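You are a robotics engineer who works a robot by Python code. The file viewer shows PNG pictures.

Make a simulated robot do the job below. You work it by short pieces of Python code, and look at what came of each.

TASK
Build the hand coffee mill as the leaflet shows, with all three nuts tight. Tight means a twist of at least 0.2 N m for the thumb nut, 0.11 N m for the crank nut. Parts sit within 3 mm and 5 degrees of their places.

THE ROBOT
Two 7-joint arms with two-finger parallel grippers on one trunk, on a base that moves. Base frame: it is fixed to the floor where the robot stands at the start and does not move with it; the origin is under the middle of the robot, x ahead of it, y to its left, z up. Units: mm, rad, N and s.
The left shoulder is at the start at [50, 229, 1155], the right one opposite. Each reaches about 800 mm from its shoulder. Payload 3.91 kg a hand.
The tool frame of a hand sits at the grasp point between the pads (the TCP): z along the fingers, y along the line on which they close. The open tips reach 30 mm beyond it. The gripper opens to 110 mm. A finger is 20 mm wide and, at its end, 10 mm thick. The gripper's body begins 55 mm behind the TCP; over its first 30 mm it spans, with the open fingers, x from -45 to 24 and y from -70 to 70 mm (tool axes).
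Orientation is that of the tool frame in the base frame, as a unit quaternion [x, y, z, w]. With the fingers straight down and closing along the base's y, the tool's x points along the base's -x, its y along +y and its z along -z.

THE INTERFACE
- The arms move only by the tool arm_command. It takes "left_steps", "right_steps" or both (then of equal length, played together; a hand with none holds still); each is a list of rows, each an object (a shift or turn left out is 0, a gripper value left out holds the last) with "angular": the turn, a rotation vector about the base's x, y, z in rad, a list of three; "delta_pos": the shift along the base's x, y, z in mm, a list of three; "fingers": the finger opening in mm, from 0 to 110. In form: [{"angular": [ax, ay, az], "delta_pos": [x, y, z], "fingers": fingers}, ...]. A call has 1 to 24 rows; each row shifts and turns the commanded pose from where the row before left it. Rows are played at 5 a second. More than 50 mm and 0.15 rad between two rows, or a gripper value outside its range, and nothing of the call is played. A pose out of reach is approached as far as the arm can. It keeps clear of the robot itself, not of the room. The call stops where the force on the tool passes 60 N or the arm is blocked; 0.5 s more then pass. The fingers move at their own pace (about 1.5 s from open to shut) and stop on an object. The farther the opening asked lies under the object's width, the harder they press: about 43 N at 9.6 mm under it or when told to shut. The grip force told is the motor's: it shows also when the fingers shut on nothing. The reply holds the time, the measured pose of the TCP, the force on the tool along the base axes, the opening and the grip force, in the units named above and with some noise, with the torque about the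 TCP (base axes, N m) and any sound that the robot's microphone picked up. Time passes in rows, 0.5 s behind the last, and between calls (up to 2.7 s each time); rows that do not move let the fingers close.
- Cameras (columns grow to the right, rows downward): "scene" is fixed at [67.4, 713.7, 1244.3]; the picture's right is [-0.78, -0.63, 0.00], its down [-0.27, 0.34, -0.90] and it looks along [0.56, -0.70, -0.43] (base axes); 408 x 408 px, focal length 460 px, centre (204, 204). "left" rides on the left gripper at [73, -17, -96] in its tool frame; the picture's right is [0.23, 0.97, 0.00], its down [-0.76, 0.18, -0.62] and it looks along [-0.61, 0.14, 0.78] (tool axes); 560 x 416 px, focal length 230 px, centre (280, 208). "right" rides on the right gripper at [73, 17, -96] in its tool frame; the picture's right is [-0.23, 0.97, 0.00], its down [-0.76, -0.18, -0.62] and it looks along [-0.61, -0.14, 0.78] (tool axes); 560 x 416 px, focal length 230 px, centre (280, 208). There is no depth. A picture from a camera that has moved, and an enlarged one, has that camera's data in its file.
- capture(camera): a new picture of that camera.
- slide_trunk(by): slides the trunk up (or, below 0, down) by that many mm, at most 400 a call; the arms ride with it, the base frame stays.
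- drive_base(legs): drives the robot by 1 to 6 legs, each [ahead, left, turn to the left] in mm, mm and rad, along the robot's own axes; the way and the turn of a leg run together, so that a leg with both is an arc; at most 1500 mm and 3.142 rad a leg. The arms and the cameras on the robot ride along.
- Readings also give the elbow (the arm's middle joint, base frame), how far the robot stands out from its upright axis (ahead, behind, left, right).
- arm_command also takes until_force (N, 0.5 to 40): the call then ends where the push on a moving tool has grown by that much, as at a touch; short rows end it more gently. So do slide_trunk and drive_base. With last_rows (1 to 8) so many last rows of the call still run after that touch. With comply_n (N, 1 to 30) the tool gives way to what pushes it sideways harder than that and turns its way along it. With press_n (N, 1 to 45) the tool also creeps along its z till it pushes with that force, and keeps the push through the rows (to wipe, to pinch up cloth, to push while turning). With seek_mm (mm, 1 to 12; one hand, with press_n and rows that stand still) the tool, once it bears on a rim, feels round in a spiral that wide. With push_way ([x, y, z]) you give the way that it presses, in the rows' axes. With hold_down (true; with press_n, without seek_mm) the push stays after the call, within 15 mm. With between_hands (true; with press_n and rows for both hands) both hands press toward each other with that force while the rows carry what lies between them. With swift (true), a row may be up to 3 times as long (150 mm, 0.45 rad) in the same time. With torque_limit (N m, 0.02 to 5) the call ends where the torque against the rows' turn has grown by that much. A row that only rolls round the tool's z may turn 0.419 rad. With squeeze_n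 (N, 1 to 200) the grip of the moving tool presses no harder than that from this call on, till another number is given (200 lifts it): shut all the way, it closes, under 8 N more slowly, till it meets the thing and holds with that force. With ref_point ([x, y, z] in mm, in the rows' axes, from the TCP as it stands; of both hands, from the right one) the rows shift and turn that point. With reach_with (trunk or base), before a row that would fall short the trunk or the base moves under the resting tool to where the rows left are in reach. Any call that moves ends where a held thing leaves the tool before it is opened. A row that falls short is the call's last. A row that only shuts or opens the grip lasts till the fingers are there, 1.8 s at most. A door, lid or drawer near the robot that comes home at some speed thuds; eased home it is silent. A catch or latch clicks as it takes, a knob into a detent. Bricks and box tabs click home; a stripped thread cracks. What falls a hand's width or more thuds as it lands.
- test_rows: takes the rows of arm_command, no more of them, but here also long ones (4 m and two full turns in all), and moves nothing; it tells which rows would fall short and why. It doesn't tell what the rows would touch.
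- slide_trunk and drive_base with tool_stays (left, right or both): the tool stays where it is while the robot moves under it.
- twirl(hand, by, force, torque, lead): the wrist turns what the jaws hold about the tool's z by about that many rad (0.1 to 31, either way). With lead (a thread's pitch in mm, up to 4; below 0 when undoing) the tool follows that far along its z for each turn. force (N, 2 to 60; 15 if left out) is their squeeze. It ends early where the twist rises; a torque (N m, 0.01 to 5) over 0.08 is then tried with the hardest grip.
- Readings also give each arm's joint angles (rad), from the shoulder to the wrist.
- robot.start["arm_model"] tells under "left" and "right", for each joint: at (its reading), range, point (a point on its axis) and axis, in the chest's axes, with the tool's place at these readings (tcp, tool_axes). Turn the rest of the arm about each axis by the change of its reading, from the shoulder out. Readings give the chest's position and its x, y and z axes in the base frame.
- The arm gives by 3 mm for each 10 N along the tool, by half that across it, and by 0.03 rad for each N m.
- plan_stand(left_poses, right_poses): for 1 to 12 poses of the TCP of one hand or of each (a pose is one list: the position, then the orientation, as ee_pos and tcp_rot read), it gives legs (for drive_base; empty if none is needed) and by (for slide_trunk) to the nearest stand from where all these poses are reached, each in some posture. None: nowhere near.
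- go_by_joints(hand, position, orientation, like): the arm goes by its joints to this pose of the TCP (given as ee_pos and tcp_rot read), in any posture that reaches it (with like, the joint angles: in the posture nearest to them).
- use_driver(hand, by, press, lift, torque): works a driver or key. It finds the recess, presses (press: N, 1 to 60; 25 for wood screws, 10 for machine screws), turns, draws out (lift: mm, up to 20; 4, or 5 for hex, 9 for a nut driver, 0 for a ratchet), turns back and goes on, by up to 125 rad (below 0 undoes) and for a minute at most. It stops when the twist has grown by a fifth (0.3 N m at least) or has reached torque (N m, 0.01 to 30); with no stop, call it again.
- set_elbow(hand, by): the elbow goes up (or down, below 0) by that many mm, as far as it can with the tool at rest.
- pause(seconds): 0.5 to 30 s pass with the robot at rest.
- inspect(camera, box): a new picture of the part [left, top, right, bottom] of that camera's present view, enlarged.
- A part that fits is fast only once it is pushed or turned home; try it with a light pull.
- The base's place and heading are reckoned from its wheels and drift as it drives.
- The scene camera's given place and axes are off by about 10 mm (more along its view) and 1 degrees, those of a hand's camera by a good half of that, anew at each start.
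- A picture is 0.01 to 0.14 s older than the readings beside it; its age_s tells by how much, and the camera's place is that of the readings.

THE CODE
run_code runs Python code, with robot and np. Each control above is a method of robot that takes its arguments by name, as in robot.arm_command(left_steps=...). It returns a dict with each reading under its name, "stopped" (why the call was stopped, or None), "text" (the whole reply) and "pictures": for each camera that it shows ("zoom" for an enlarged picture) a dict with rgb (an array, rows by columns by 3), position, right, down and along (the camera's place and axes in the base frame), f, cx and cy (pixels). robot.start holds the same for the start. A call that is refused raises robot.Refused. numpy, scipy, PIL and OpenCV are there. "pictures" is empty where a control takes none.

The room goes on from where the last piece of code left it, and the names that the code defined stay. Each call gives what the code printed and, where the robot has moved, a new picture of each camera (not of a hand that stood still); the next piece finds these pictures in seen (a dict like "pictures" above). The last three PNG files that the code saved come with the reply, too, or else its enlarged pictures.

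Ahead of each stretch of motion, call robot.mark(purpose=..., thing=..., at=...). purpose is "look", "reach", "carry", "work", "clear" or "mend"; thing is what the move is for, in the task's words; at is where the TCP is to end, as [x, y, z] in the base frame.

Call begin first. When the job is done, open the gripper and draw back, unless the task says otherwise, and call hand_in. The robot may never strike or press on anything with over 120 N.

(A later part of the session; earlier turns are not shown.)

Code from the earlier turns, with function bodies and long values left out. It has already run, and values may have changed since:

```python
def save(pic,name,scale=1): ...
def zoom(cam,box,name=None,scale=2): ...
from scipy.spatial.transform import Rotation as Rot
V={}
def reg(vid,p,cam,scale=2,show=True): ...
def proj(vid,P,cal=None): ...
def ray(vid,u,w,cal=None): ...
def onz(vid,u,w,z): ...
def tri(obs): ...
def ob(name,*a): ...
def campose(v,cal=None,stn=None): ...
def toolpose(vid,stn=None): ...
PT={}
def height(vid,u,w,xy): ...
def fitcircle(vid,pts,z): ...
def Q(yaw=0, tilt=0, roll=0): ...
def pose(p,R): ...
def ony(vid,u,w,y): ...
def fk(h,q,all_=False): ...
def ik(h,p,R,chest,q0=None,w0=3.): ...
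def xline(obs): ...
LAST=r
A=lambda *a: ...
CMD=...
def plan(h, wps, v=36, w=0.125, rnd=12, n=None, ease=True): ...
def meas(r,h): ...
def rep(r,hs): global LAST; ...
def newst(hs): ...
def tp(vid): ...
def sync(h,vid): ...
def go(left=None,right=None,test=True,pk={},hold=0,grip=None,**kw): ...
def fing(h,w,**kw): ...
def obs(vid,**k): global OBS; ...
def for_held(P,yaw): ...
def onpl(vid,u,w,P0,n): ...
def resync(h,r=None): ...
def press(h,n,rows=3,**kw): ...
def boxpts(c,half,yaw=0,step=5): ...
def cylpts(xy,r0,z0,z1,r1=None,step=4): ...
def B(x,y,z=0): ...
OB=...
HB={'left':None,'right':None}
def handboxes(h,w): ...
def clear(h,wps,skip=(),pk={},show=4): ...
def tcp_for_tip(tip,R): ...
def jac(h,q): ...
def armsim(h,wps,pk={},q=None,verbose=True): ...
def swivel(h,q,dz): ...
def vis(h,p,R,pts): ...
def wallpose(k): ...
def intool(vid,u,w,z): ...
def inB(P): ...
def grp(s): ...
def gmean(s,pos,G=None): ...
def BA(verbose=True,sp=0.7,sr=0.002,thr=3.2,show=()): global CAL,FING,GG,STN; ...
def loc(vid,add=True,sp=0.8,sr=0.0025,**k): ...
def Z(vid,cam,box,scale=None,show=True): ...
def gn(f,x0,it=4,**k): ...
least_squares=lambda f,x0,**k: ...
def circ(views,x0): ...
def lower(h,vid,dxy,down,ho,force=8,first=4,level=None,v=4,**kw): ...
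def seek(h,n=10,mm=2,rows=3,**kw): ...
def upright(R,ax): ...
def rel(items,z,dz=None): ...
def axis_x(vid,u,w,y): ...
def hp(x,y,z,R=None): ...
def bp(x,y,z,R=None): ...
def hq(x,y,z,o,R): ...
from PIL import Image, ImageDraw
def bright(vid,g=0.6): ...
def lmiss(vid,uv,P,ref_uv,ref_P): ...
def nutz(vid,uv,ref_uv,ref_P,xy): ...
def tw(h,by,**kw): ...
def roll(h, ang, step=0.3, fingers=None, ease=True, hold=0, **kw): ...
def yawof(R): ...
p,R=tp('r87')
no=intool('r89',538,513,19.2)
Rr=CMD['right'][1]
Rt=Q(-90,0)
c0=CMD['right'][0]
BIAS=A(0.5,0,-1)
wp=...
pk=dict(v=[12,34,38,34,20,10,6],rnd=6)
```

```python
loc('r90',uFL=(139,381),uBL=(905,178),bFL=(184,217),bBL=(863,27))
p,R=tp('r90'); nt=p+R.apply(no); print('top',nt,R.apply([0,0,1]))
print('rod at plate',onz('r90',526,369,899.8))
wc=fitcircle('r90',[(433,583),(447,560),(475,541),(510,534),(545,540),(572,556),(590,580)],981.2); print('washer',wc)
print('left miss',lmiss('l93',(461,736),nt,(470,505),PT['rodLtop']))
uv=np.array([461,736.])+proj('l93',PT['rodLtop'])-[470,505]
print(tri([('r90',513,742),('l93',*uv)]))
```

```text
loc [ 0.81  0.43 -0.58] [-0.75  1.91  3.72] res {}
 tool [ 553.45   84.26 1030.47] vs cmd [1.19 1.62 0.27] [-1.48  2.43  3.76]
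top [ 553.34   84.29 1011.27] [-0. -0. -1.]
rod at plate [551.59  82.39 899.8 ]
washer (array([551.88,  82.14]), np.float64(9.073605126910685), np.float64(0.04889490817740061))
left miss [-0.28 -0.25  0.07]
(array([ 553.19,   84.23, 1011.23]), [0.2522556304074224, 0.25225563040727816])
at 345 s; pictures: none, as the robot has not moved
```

```python
sync('right','r90'); c,R_=CMD['right']
go(right=[(c+[-1.2,-1.2,-2.2],Q(-90,0))],pk=dict(v=1.5),hold=1)
Z('r91','right',[190,60,370,194]); Z('l94','left',[230,175,290,220])
```

```text
sync [1.19 1.62 0.27] [-1.48  2.43  3.76]
right p [ 552.1   82.6 1026.7] dp [-0.15 -0.46 -1.57] dR [ 1.41 -1.41 -2.83] F [0.2, -0.1, -0.6] M [0.04, -0.01, 0.03] w 25.9 g 26.2 
   q [ 1.61  0.62 -1.42  1.98 -1.47  1.71 -0.2 ] el [473.1, -203.0, 1174.1]
t 346.5 stopped None chest [160.5, 189.8, 1158.2] ["right joints allow a turn about the tool's z of: [3.142, -2.793]"]
at 347 s; pictures: scene, right, r91.png, l94.png
```

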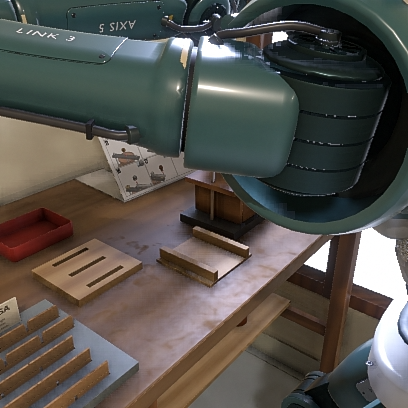

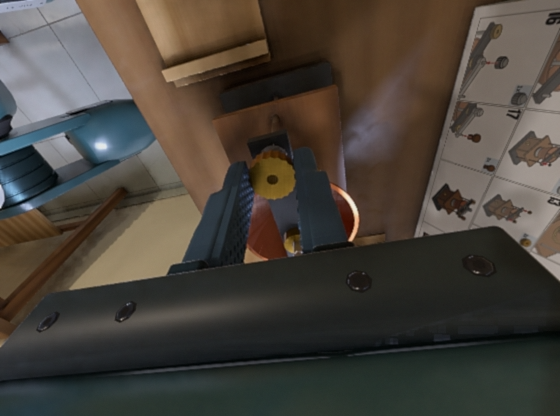

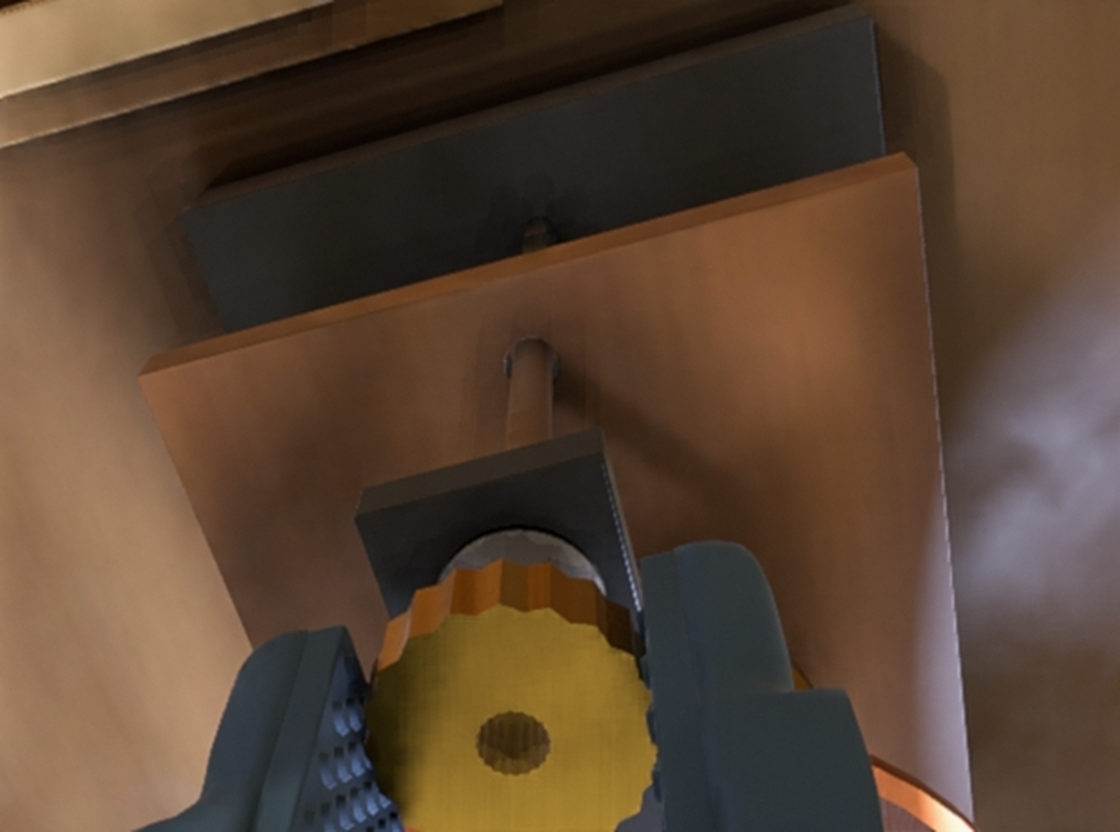

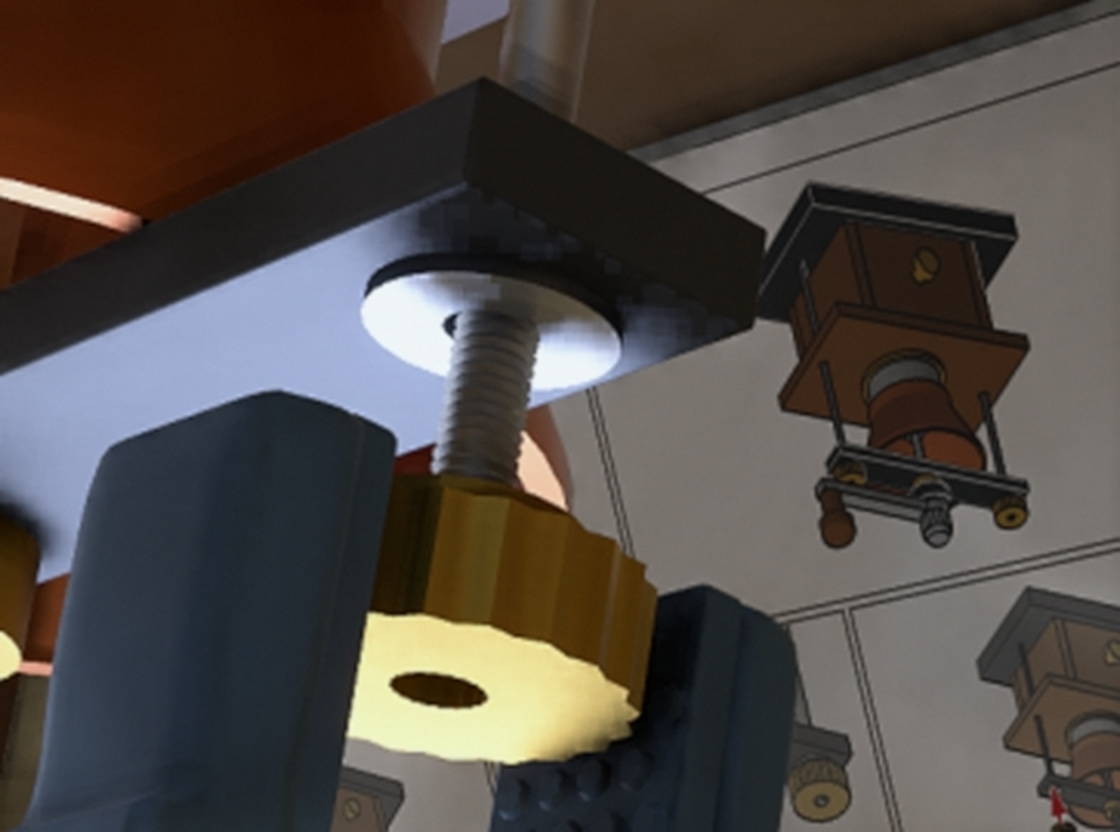

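```python
loc('r91',uFL=(138,375),uBL=(917,167),bFL=(183,210),bBL=(872,17))
p,R=tp('r91'); nt=p+R.apply(no); print('top',nt,R.apply([0,0,1]))
wc=fitcircle('r91',[(440,580),(456,555),(485,536),(520,529),(556,536),(585,556),(604,590)],981.2); print('washer',wc)
print('left miss',lmiss('l94',(439,690),nt,(470,505),PT['rodLtop']))
```

```text
loc [ 0.19 -0.04 -0.34] [-1.88  2.19  4.23] res {}
 tool [ 552.55   82.6  1027.43] vs cmd [ 0.31 -0.45 -0.83] [-1.43  4.35  2.58]
top [ 552.41   82.64 1008.23] [-0. -0. -1.]
washer (array([552.29,  82.22]), np.float64(8.87994535782181), np.float64(0.04311697287497118))
left miss [-0.47 -0.31 -0.1 ]
at 347 s; pictures: none, as the robot has not moved
```

```python
c,R_=CMD['right']; z0=LAST['right_ee_pos'][2]
r=go(right=[(c+[0,0,-3],None),(c+[0,0,-14.5],None)],pk=dict(v=[1.5,2.2],rnd=0),until_force=4)
print('sank',z0-r['right_ee_pos'][2])
if r['stopped']: resync('right')
Z('r92','right',[210,120,340,217]); Z('l95','left',[230,175,290,220])
```

```text
right p [ 552.4   83.2 1016.9] dp [0.15 0.14 3.13] dR [ 1.41 -1.41 -2.83] F [1.1, 0.2, 0.5] M [0.01, 0.0, 0.0] w 25.9 g 26.2 
   q [ 1.59  0.62 -1.44  1.99 -1.5   1.7  -0.2 ] el [470.0, -207.8, 1169.4]
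t 348.9 stopped stopped in row 9 (right hand): the force on the tool changed by as much as was asked; the commanded pose now lies on the row's line, as far along as the tool got chest [160.5, 189.8, 1158.2] ["right joints allow a turn about the tool's z of: [3.142, -2.793]", "stopped in row 9 (right hand): the force on the tool changed by as much as was asked; the commanded pose now lies on the row's line, as far along as the tool got"]
sank 9.800000000000068
at 349 s; pictures: scene, right, r92.png, l95.png
```

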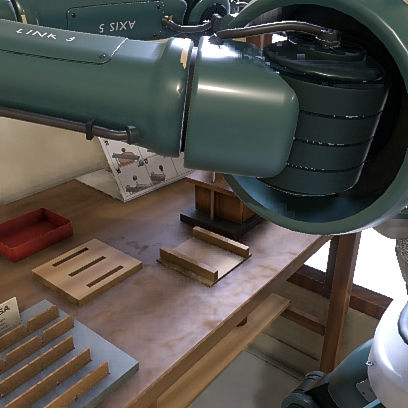

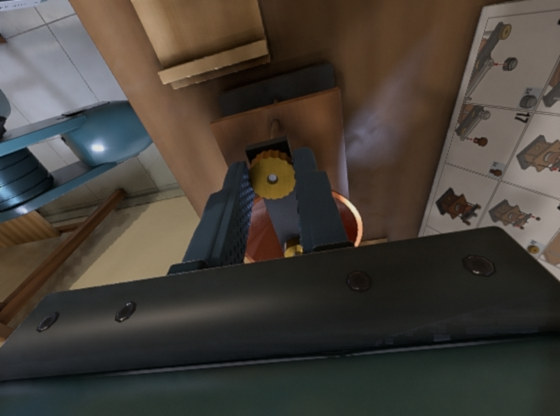

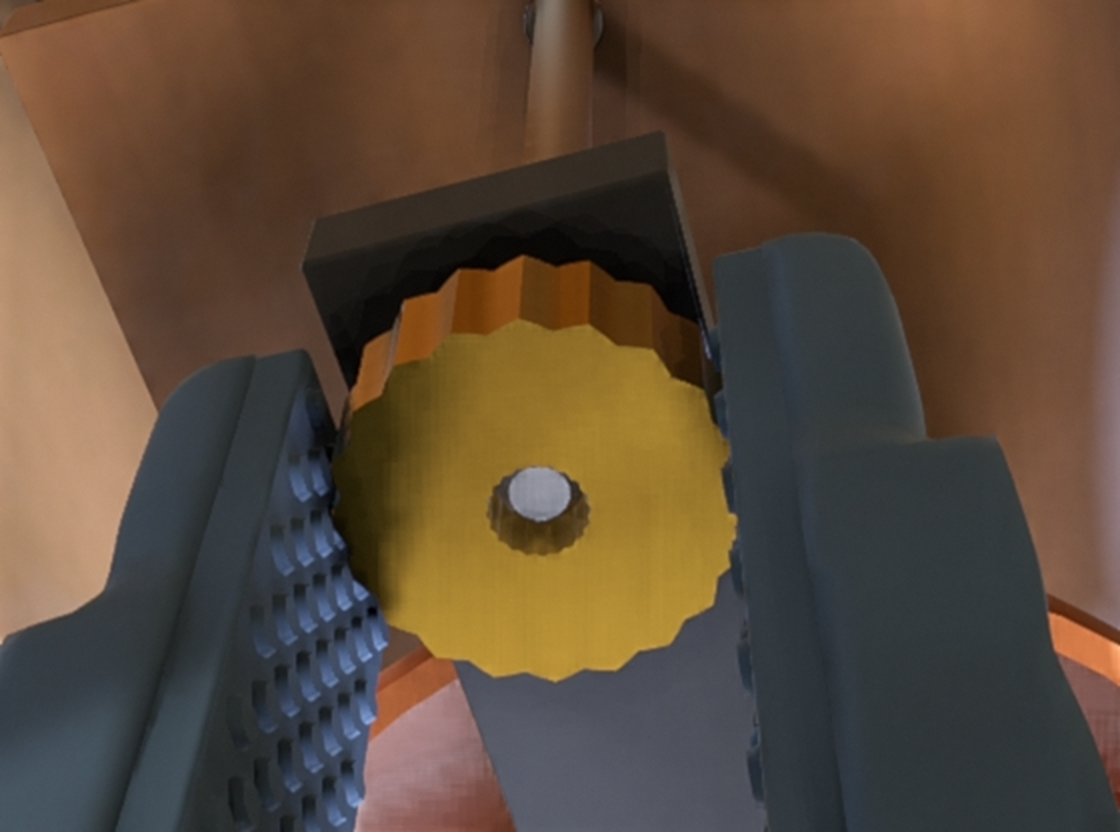

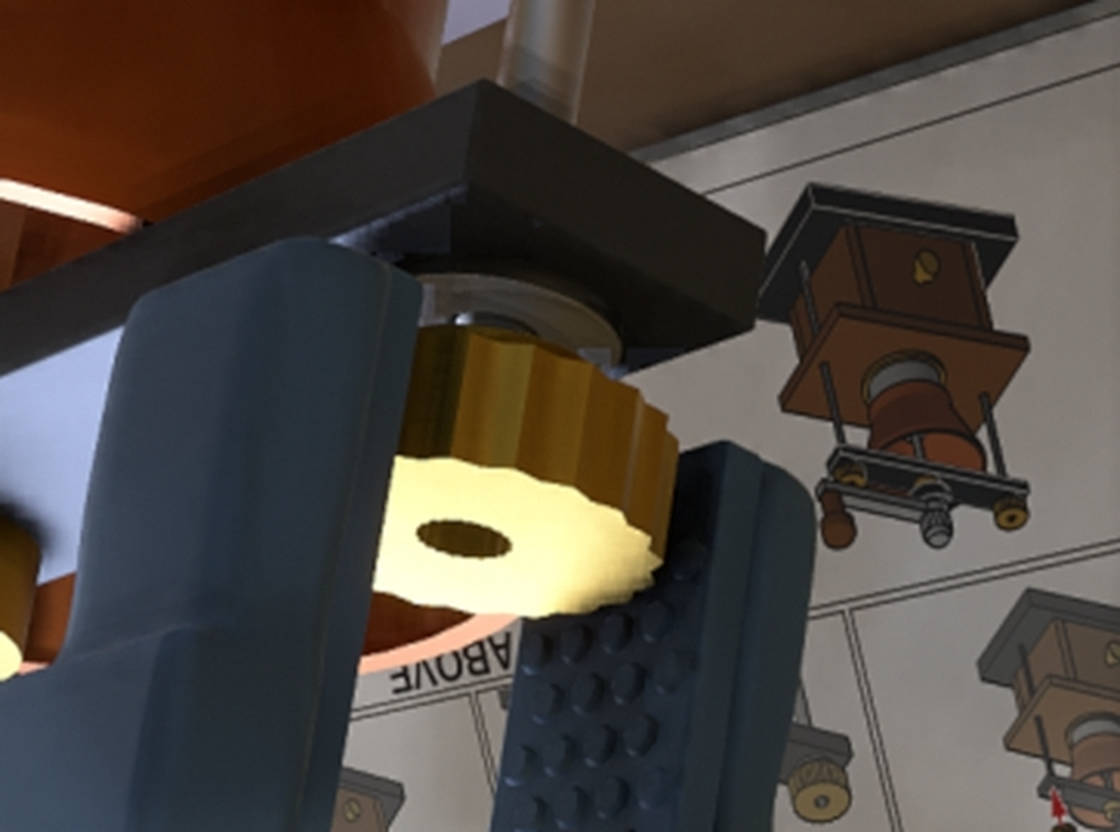

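```python
robot.mark(purpose='work',thing='second thumb nut',at=[552,83,1013])
r=tw('right',29,force=15,lead=1.0,torque=0.33)
print(r['text'].split('\n')[-6:])
Z('r93','right',[210,120,340,217]); Z('l96','left',[180,165,280,239])
```

```text
right p [ 551.9   82.7 1014. ] dp [-0.5 -0.5 -2.9] dR [   -2.02     2.02 -2820.59] F [0.2, -1.3, -0.5] M [0.01, 0.0, -0.01] w 41.1 g 0.2 
   q [ 1.39  0.58 -1.21  1.99 -1.61  1.87  2.62] el [477.2, -193.8, 1117.5]
t 408.1 stopped None chest [160.5, 189.8, 1158.2] ['fingers rolled: 18.5', 'strokes: 7']
yaw [  0.13  -0.   108.39]
['robot x, y, heading: [159.0, 194.2, -0.003]', 'stands out: [453.0, 295.0, 459.0, 450.0]', 'chest position: [160.5, 189.8, 1158.2]', 'chest axes: [[1.0, -0.0015, 0.0], [0.0015, 1.0, 0.0], [0.0, 0.0, 1.0]]', 'fingers rolled: 18.5', 'strokes: 7']
at 408 s; pictures: scene, right, r93.png, l96.png
```

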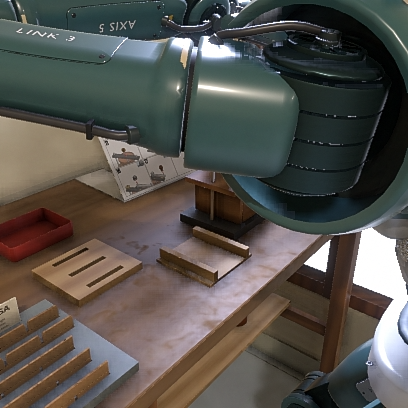

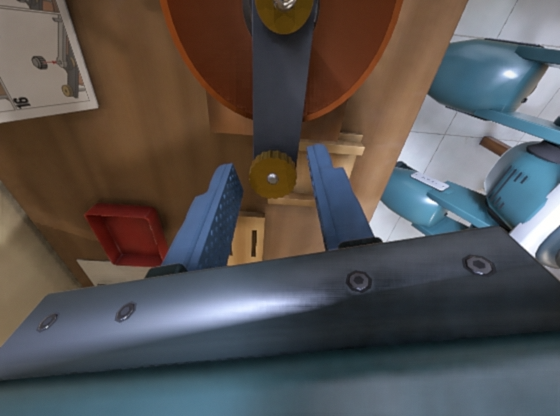

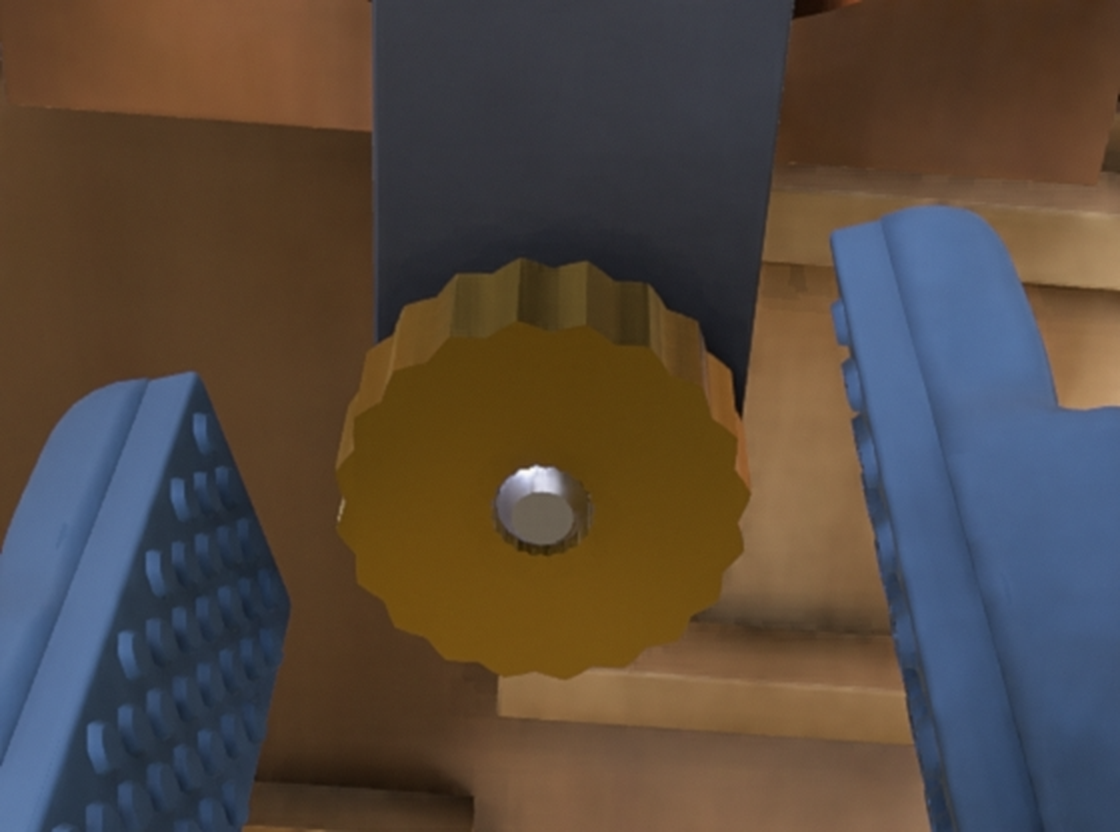

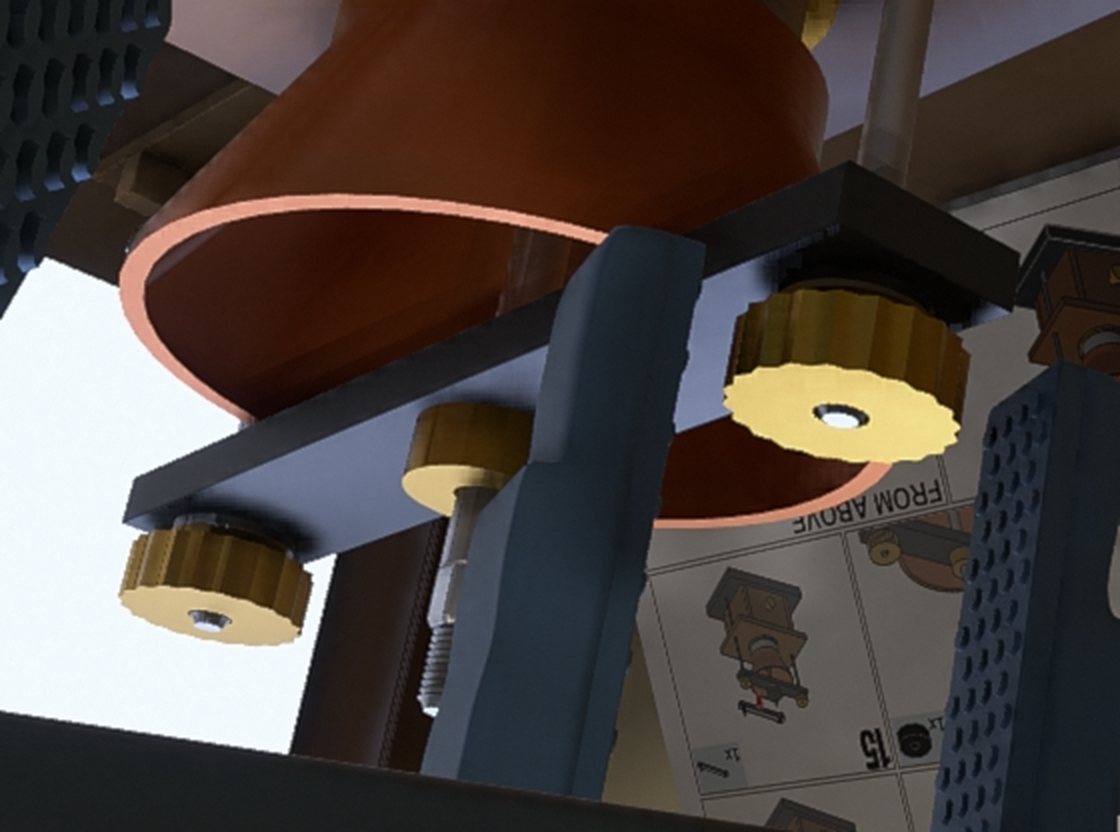

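```python
r=tw('right',12,force=15,lead=1.0,torque=0.33)
Z('r94','right',[210,120,340,217]); Z('l97','left',[180,165,280,239])
```

```text
right p [ 553.5   80.3 1012.5] dp [ 1.6 -2.4 -1.5] dR [ -3.51  -2.37 570.88] F [-0.1, 0.0, 0.2] M [-0.03, -0.01, -0.02] w 40.7 g 0.1 
   q [ 1.36  0.58 -1.18  1.99 -1.63  1.89  2.04] el [474.2, -192.9, 1107.4]
t 457.9 stopped None chest [160.5, 189.8, 1158.2] ['fingers rolled: 12.008', 'strokes: 5']
yaw [ -0.15   0.15 141.1 ]
at 458 s; pictures: scene, right, r94.png, l97.png
```

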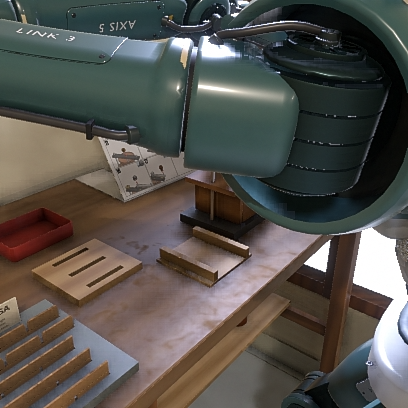

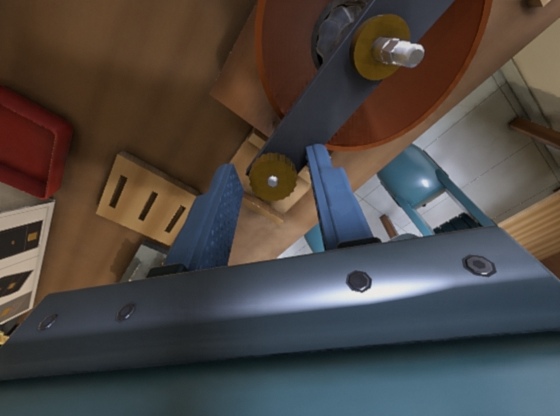

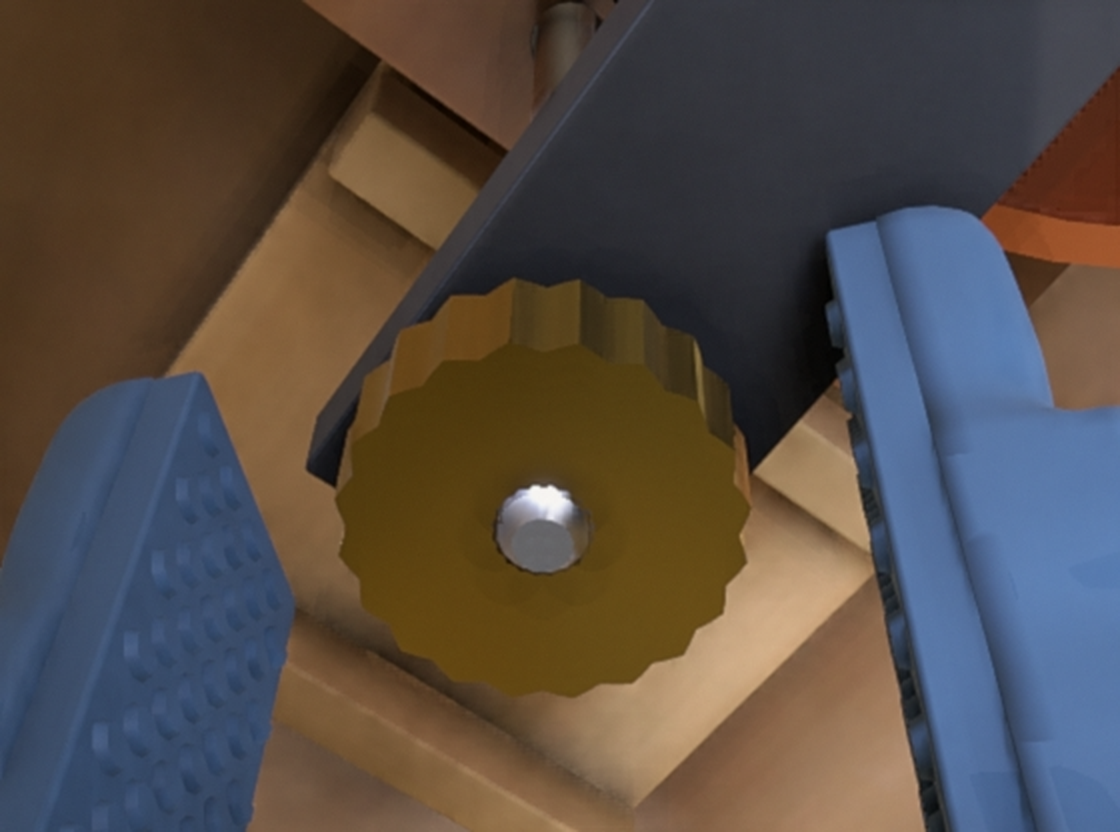

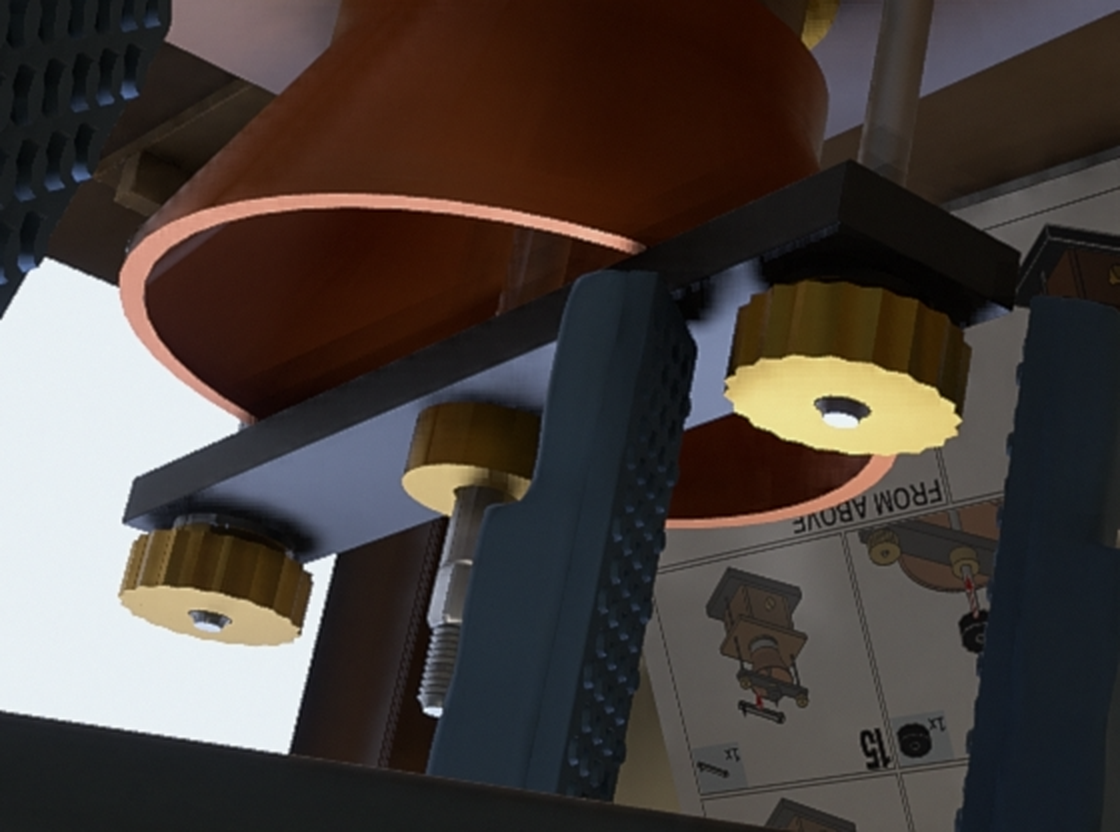

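```python
Z('l98','left',[230,175,290,220]); Z('l99','left',[178,195,222,228]); Z('r95','right',[90,0,440,260])
print(intool('r94',544,529,18.5),intool('r94',544,529,19.5))
```

```text
[-0.77  0.14 18.5 ] [-1.36 -0.03 19.5 ]
at 458 s; pictures: l98.png, l99.png, r95.png
```

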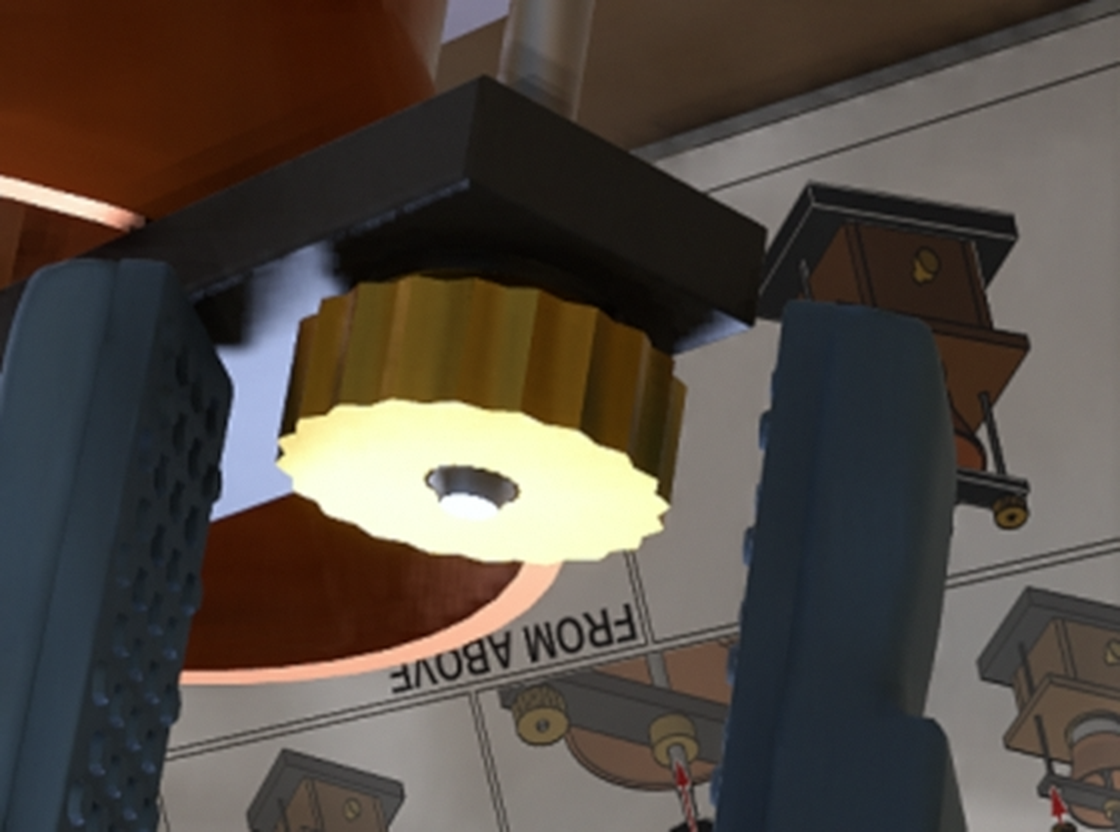

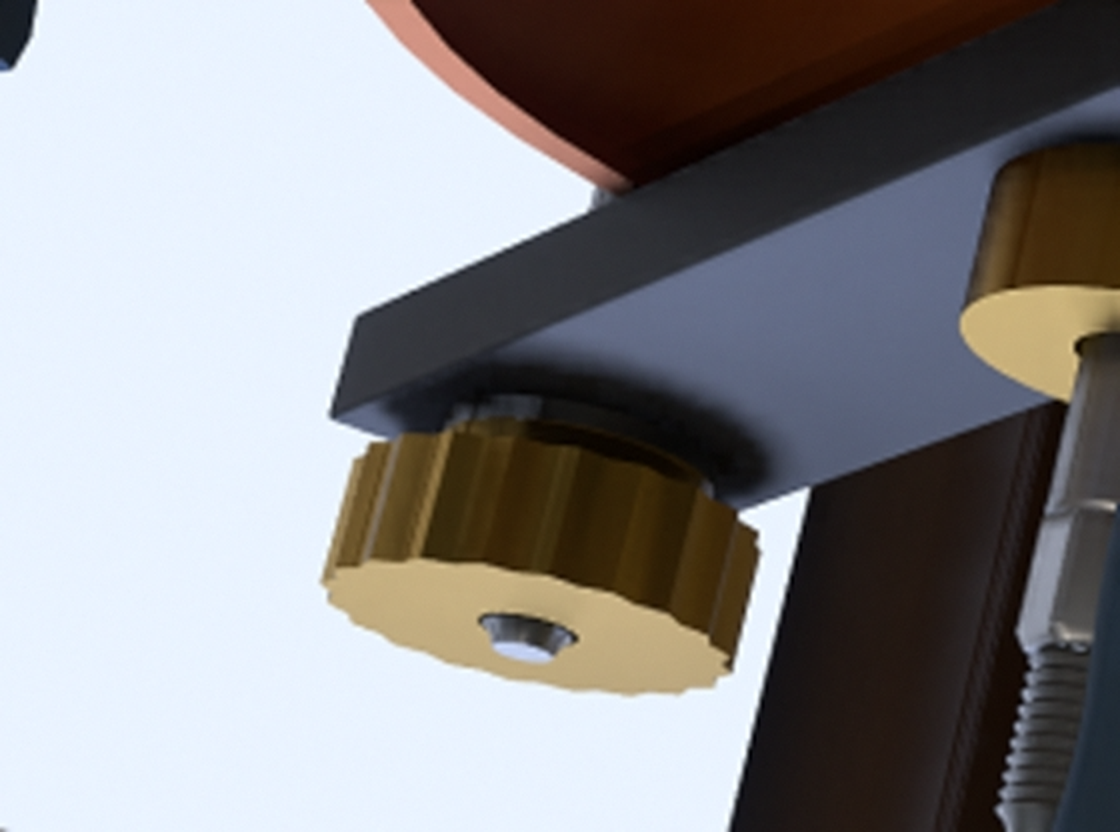

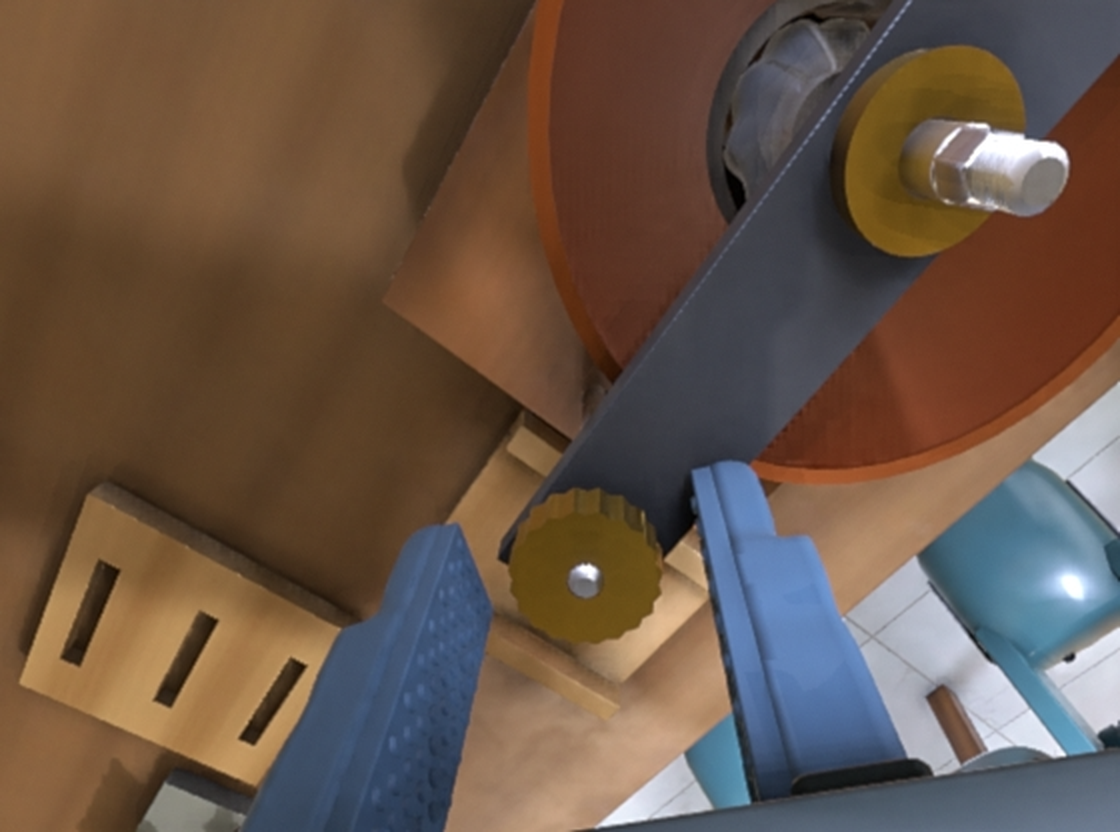

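```python
c,R_=CMD['right']; d=R_.apply([-0.8,0.1,0]); d[2]=0
go(right=[(c+d,None)],pk=dict(v=1,n=2),grip=12,squeeze_n=35)
Z('r96','right',[230,140,320,207],show=False)
r=roll('right',-0.75,0.035,ease=False,hold=1,torque_limit=0.33)
Z('r97','right',[230,140,320,207],show=False)
Image.fromarray(np.hstack([V['r96']['rgb'],V['r97']['rgb']]).astype(np.uint8)).save('cmp.png')
Z('l100','left',[180,165,280,239])
```

```text
right p [ 551.5   84.2 1010.7] dp [-1.31  3.48 -1.8 ] dR [2.55 1.22 0.  ] F [-1.2, 2.0, 1.1] M [0.0, 0.02, -0.01] w 25.2 g 32.3 
   q [ 1.39  0.59 -1.23  1.99 -1.61  1.85  2.05] el [475.6, -197.1, 1118.4]
t 459.4 stopped None chest [159.2, 190.9, 1161.2] ["right joints allow a turn about the tool's z of: [0.873, -5.061]"]
right p [ 551.9   82.6 1011.4] dp [-0.91  1.88 -1.1 ] dR [  2.86  -0.08 550.83] F [-0.4, 0.2, -0.1] M [0.02, -0.02, -0.11] w 24.4 g 28.5 
   q [ 1.52  0.62 -1.36  1.99 -1.54  1.75  2.25] el [473.2, -200.3, 1146.7]
t 461.4 stopped stopped in row 7 (right hand): the torque grew by the amount asked; the commanded pose is now the measured one chest [159.9, 190.5, 1155.8] ["right joints allow a turn about the tool's z of: [0.698, -5.236]", 'stopped in row 7 (right hand): the torque grew by the amount asked; the commanded pose is now the measured one']
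yaw 129.68925513226333
at 461 s; pictures: scene, right, cmp.png, l100.png
```

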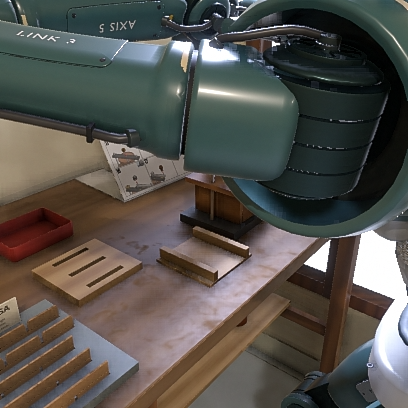

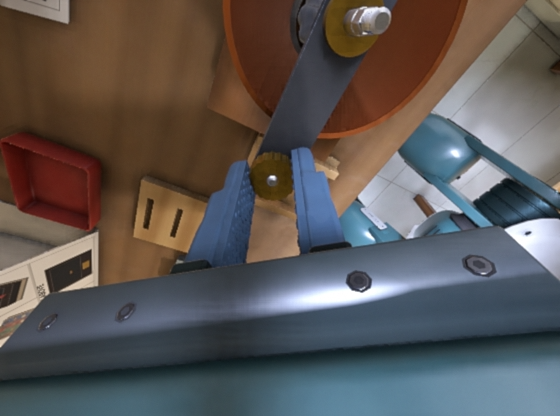

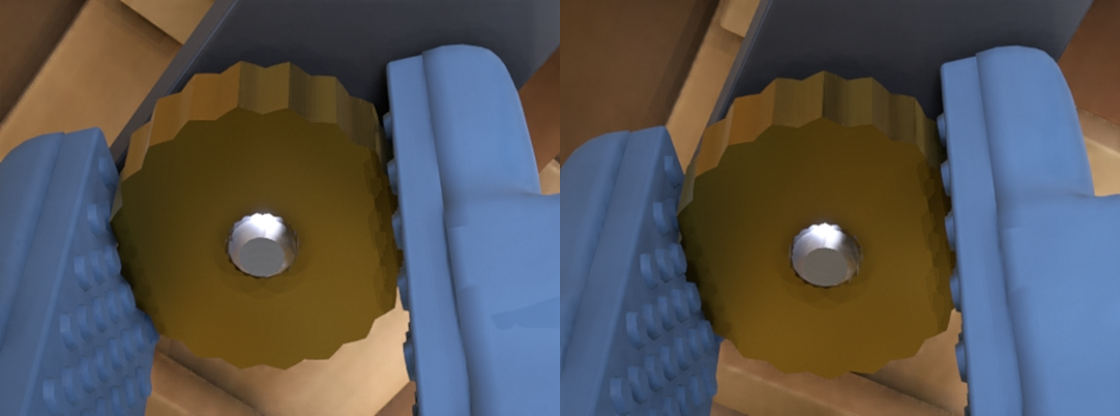

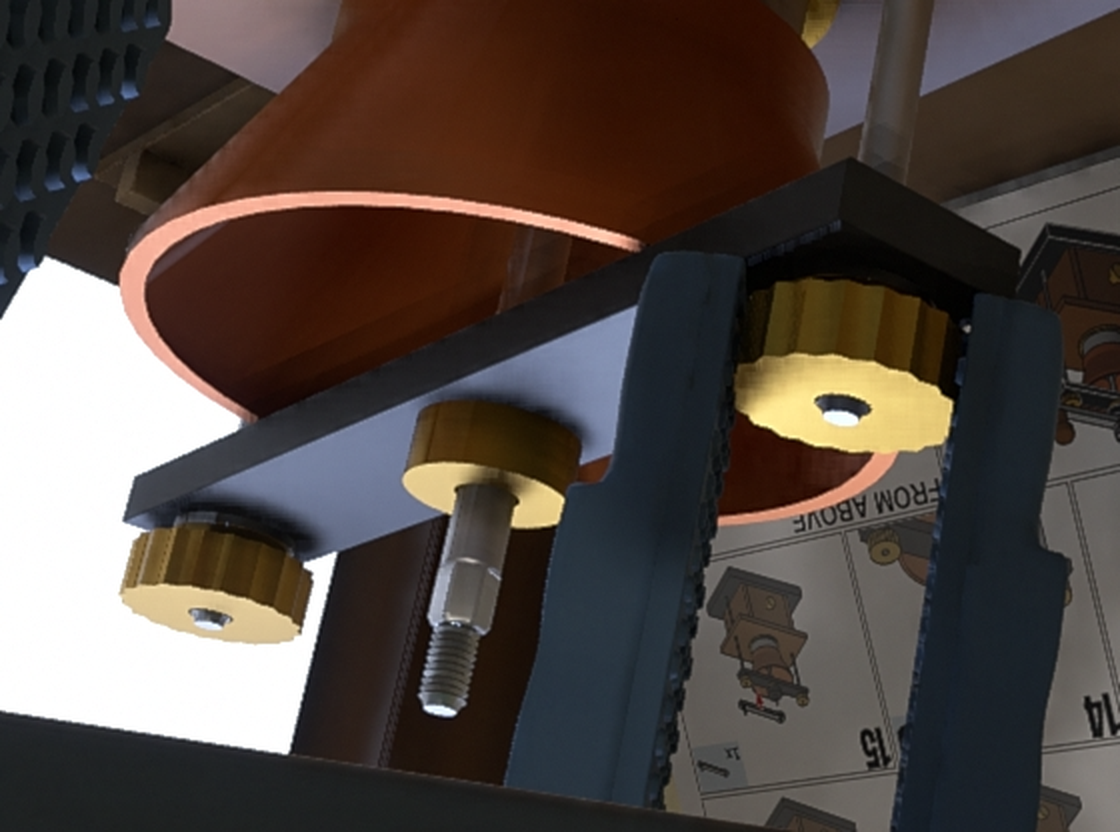

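```python
HB['right']=None
OB['nutL']=cylpts((551.7,82.7),13.5,981,994)
robot.mark(purpose='clear',thing='second thumb nut',at=[552,83,1040])
fing('right',36)
p,R=meas(LAST,'right'); CMD['right']=[A(551.7,82.7,1011.6),R]
c0=CMD['right'][0]
Rn=Q(-85,0)
ph=A(494.5,-197.6,815.6+10+30)
wp=[(c0+[0,0,22],None),(c0+[-22,-8,40],Q(-222,0)),(A(495,0,1062),Q(-185,0)),(A(485,-150,1020),Q(-125,0),40),(A(492,-195,930),Rn,46),(ph+[0,0,25],Rn),(ph,Rn)]
pk=dict(v=[14,24,36,40,36,28,12],rnd=8,w=0.145)
clear('right',wp,pk=pk,show=7); armsim('right',wp,pk); go(right=wp,pk=pk,test='only')
```

```text
right p [ 552.    82.6 1011.5] dp [-0.81  1.88 -1.  ] dR [0.85 1.81 8.94] F [0.1, -0.4, -0.2] M [0.0, -0.04, 0.02] w 36.4 g 0.0 
   q [ 1.52  0.62 -1.36  1.99 -1.54  1.75  2.24] el [473.2, -200.3, 1146.7]
t 461.9 stopped None chest [159.9, 190.5, 1155.8] ["right joints allow a turn about the tool's z of: [0.698, -5.236]"]
right 25 rows; bridge/tip-1 3@0, nutL/tip-1 5@1, nuts/tip-1 7@24, tray/tip1 10@24, hopper/tip1 11@0, rodL/tip-1 15@2, nutR/cam 22@20, table/tip1 25@24, rodR/cam 33@20
right q end [ 1.04  1.49 -1.41  2.07 -1.79  1.27 -1.05] elbow end [ 250.13 -345.91 1136.18] min y [ 236.41 -347.98 1150.97] joint margin [1.39 1.01 1.16 0.24 1.08 0.14 0.76]
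Traceback (most recent call last):
  File "code198", line 11, in <module>
    clear('right',wp,pk=pk,show=7); armsim('right',wp,pk); go(right=wp,pk=pk,test='only')
                                                           ~~^^^^^^^^^^^^^^^^^^^^^^^^^^^^
  File "code27", line 12, in go
    assert N+hold<=24,N
           ^^^^^^^^^^
AssertionError: 25
at 462 s; pictures: scene, right
```

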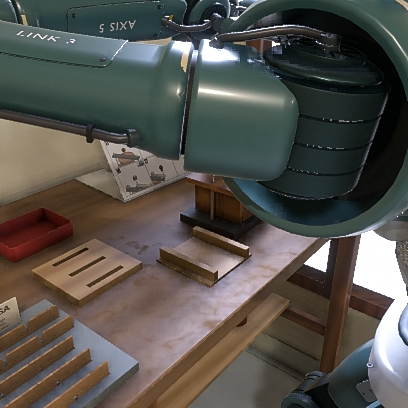

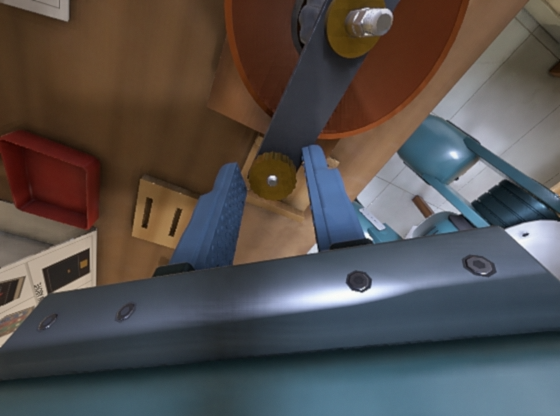

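```python
wp=[(c0+[0,0,22],Q(-222,0)),(c0+[-22,-8,40],Q(-211,0)),(A(495,0,1062),Q(-180,0)),(A(485,-150,1020),Q(-128,0),40),(A(492,-195,930),Q(-94,0),46),(ph+[0,0,25],Rn),(ph,Rn)]
pk=dict(v=[16,24,36,40,36,28,12],rnd=8,w=0.14)
rows,_=plan('right',wp,**pk); print(len(rows),max(np.linalg.norm(r_['angular']) for r_ in rows))
clear('right',wp,pk=pk,show=7)
robot.mark(purpose='reach',thing='black wheel',at=(ph-[0,0,8]).tolist())
go(right=wp,pk=pk)
Z('r98','right',[90,40,470,322]); Z('l101','left',[180,165,280,239])
```

```text
23 0.13859091751621705
right 23 rows; bridge/tip-1 3@0, nutL/tip-1 5@1, nuts/tip1 7@22, tray/tip1 10@22, hopper/tip1 11@0, rodL/tip-1 15@1, nutR/cam 19@18, table/tip1 25@22, rodR/cam 29@18
right p [ 495.  -197.8  855.1] dp [ 0.5 -0.2 -0.5] dR [ 1.1   7.13 -3.8 ] F [-0.7, 0.1, 0.3] M [0.02, 0.04, -0.02] w 45.4 g 0.1 
   q [ 1.13  1.48 -1.5   2.06 -1.78  1.27 -1.04] el [253.1, -345.3, 1138.5]
t 466.8 stopped None chest [159.8, 190.0, 1157.4] ["right joints allow a turn about the tool's z of: [4.014, -1.92]"]
at 467 s; pictures: scene, right, r98.png, l101.png
```

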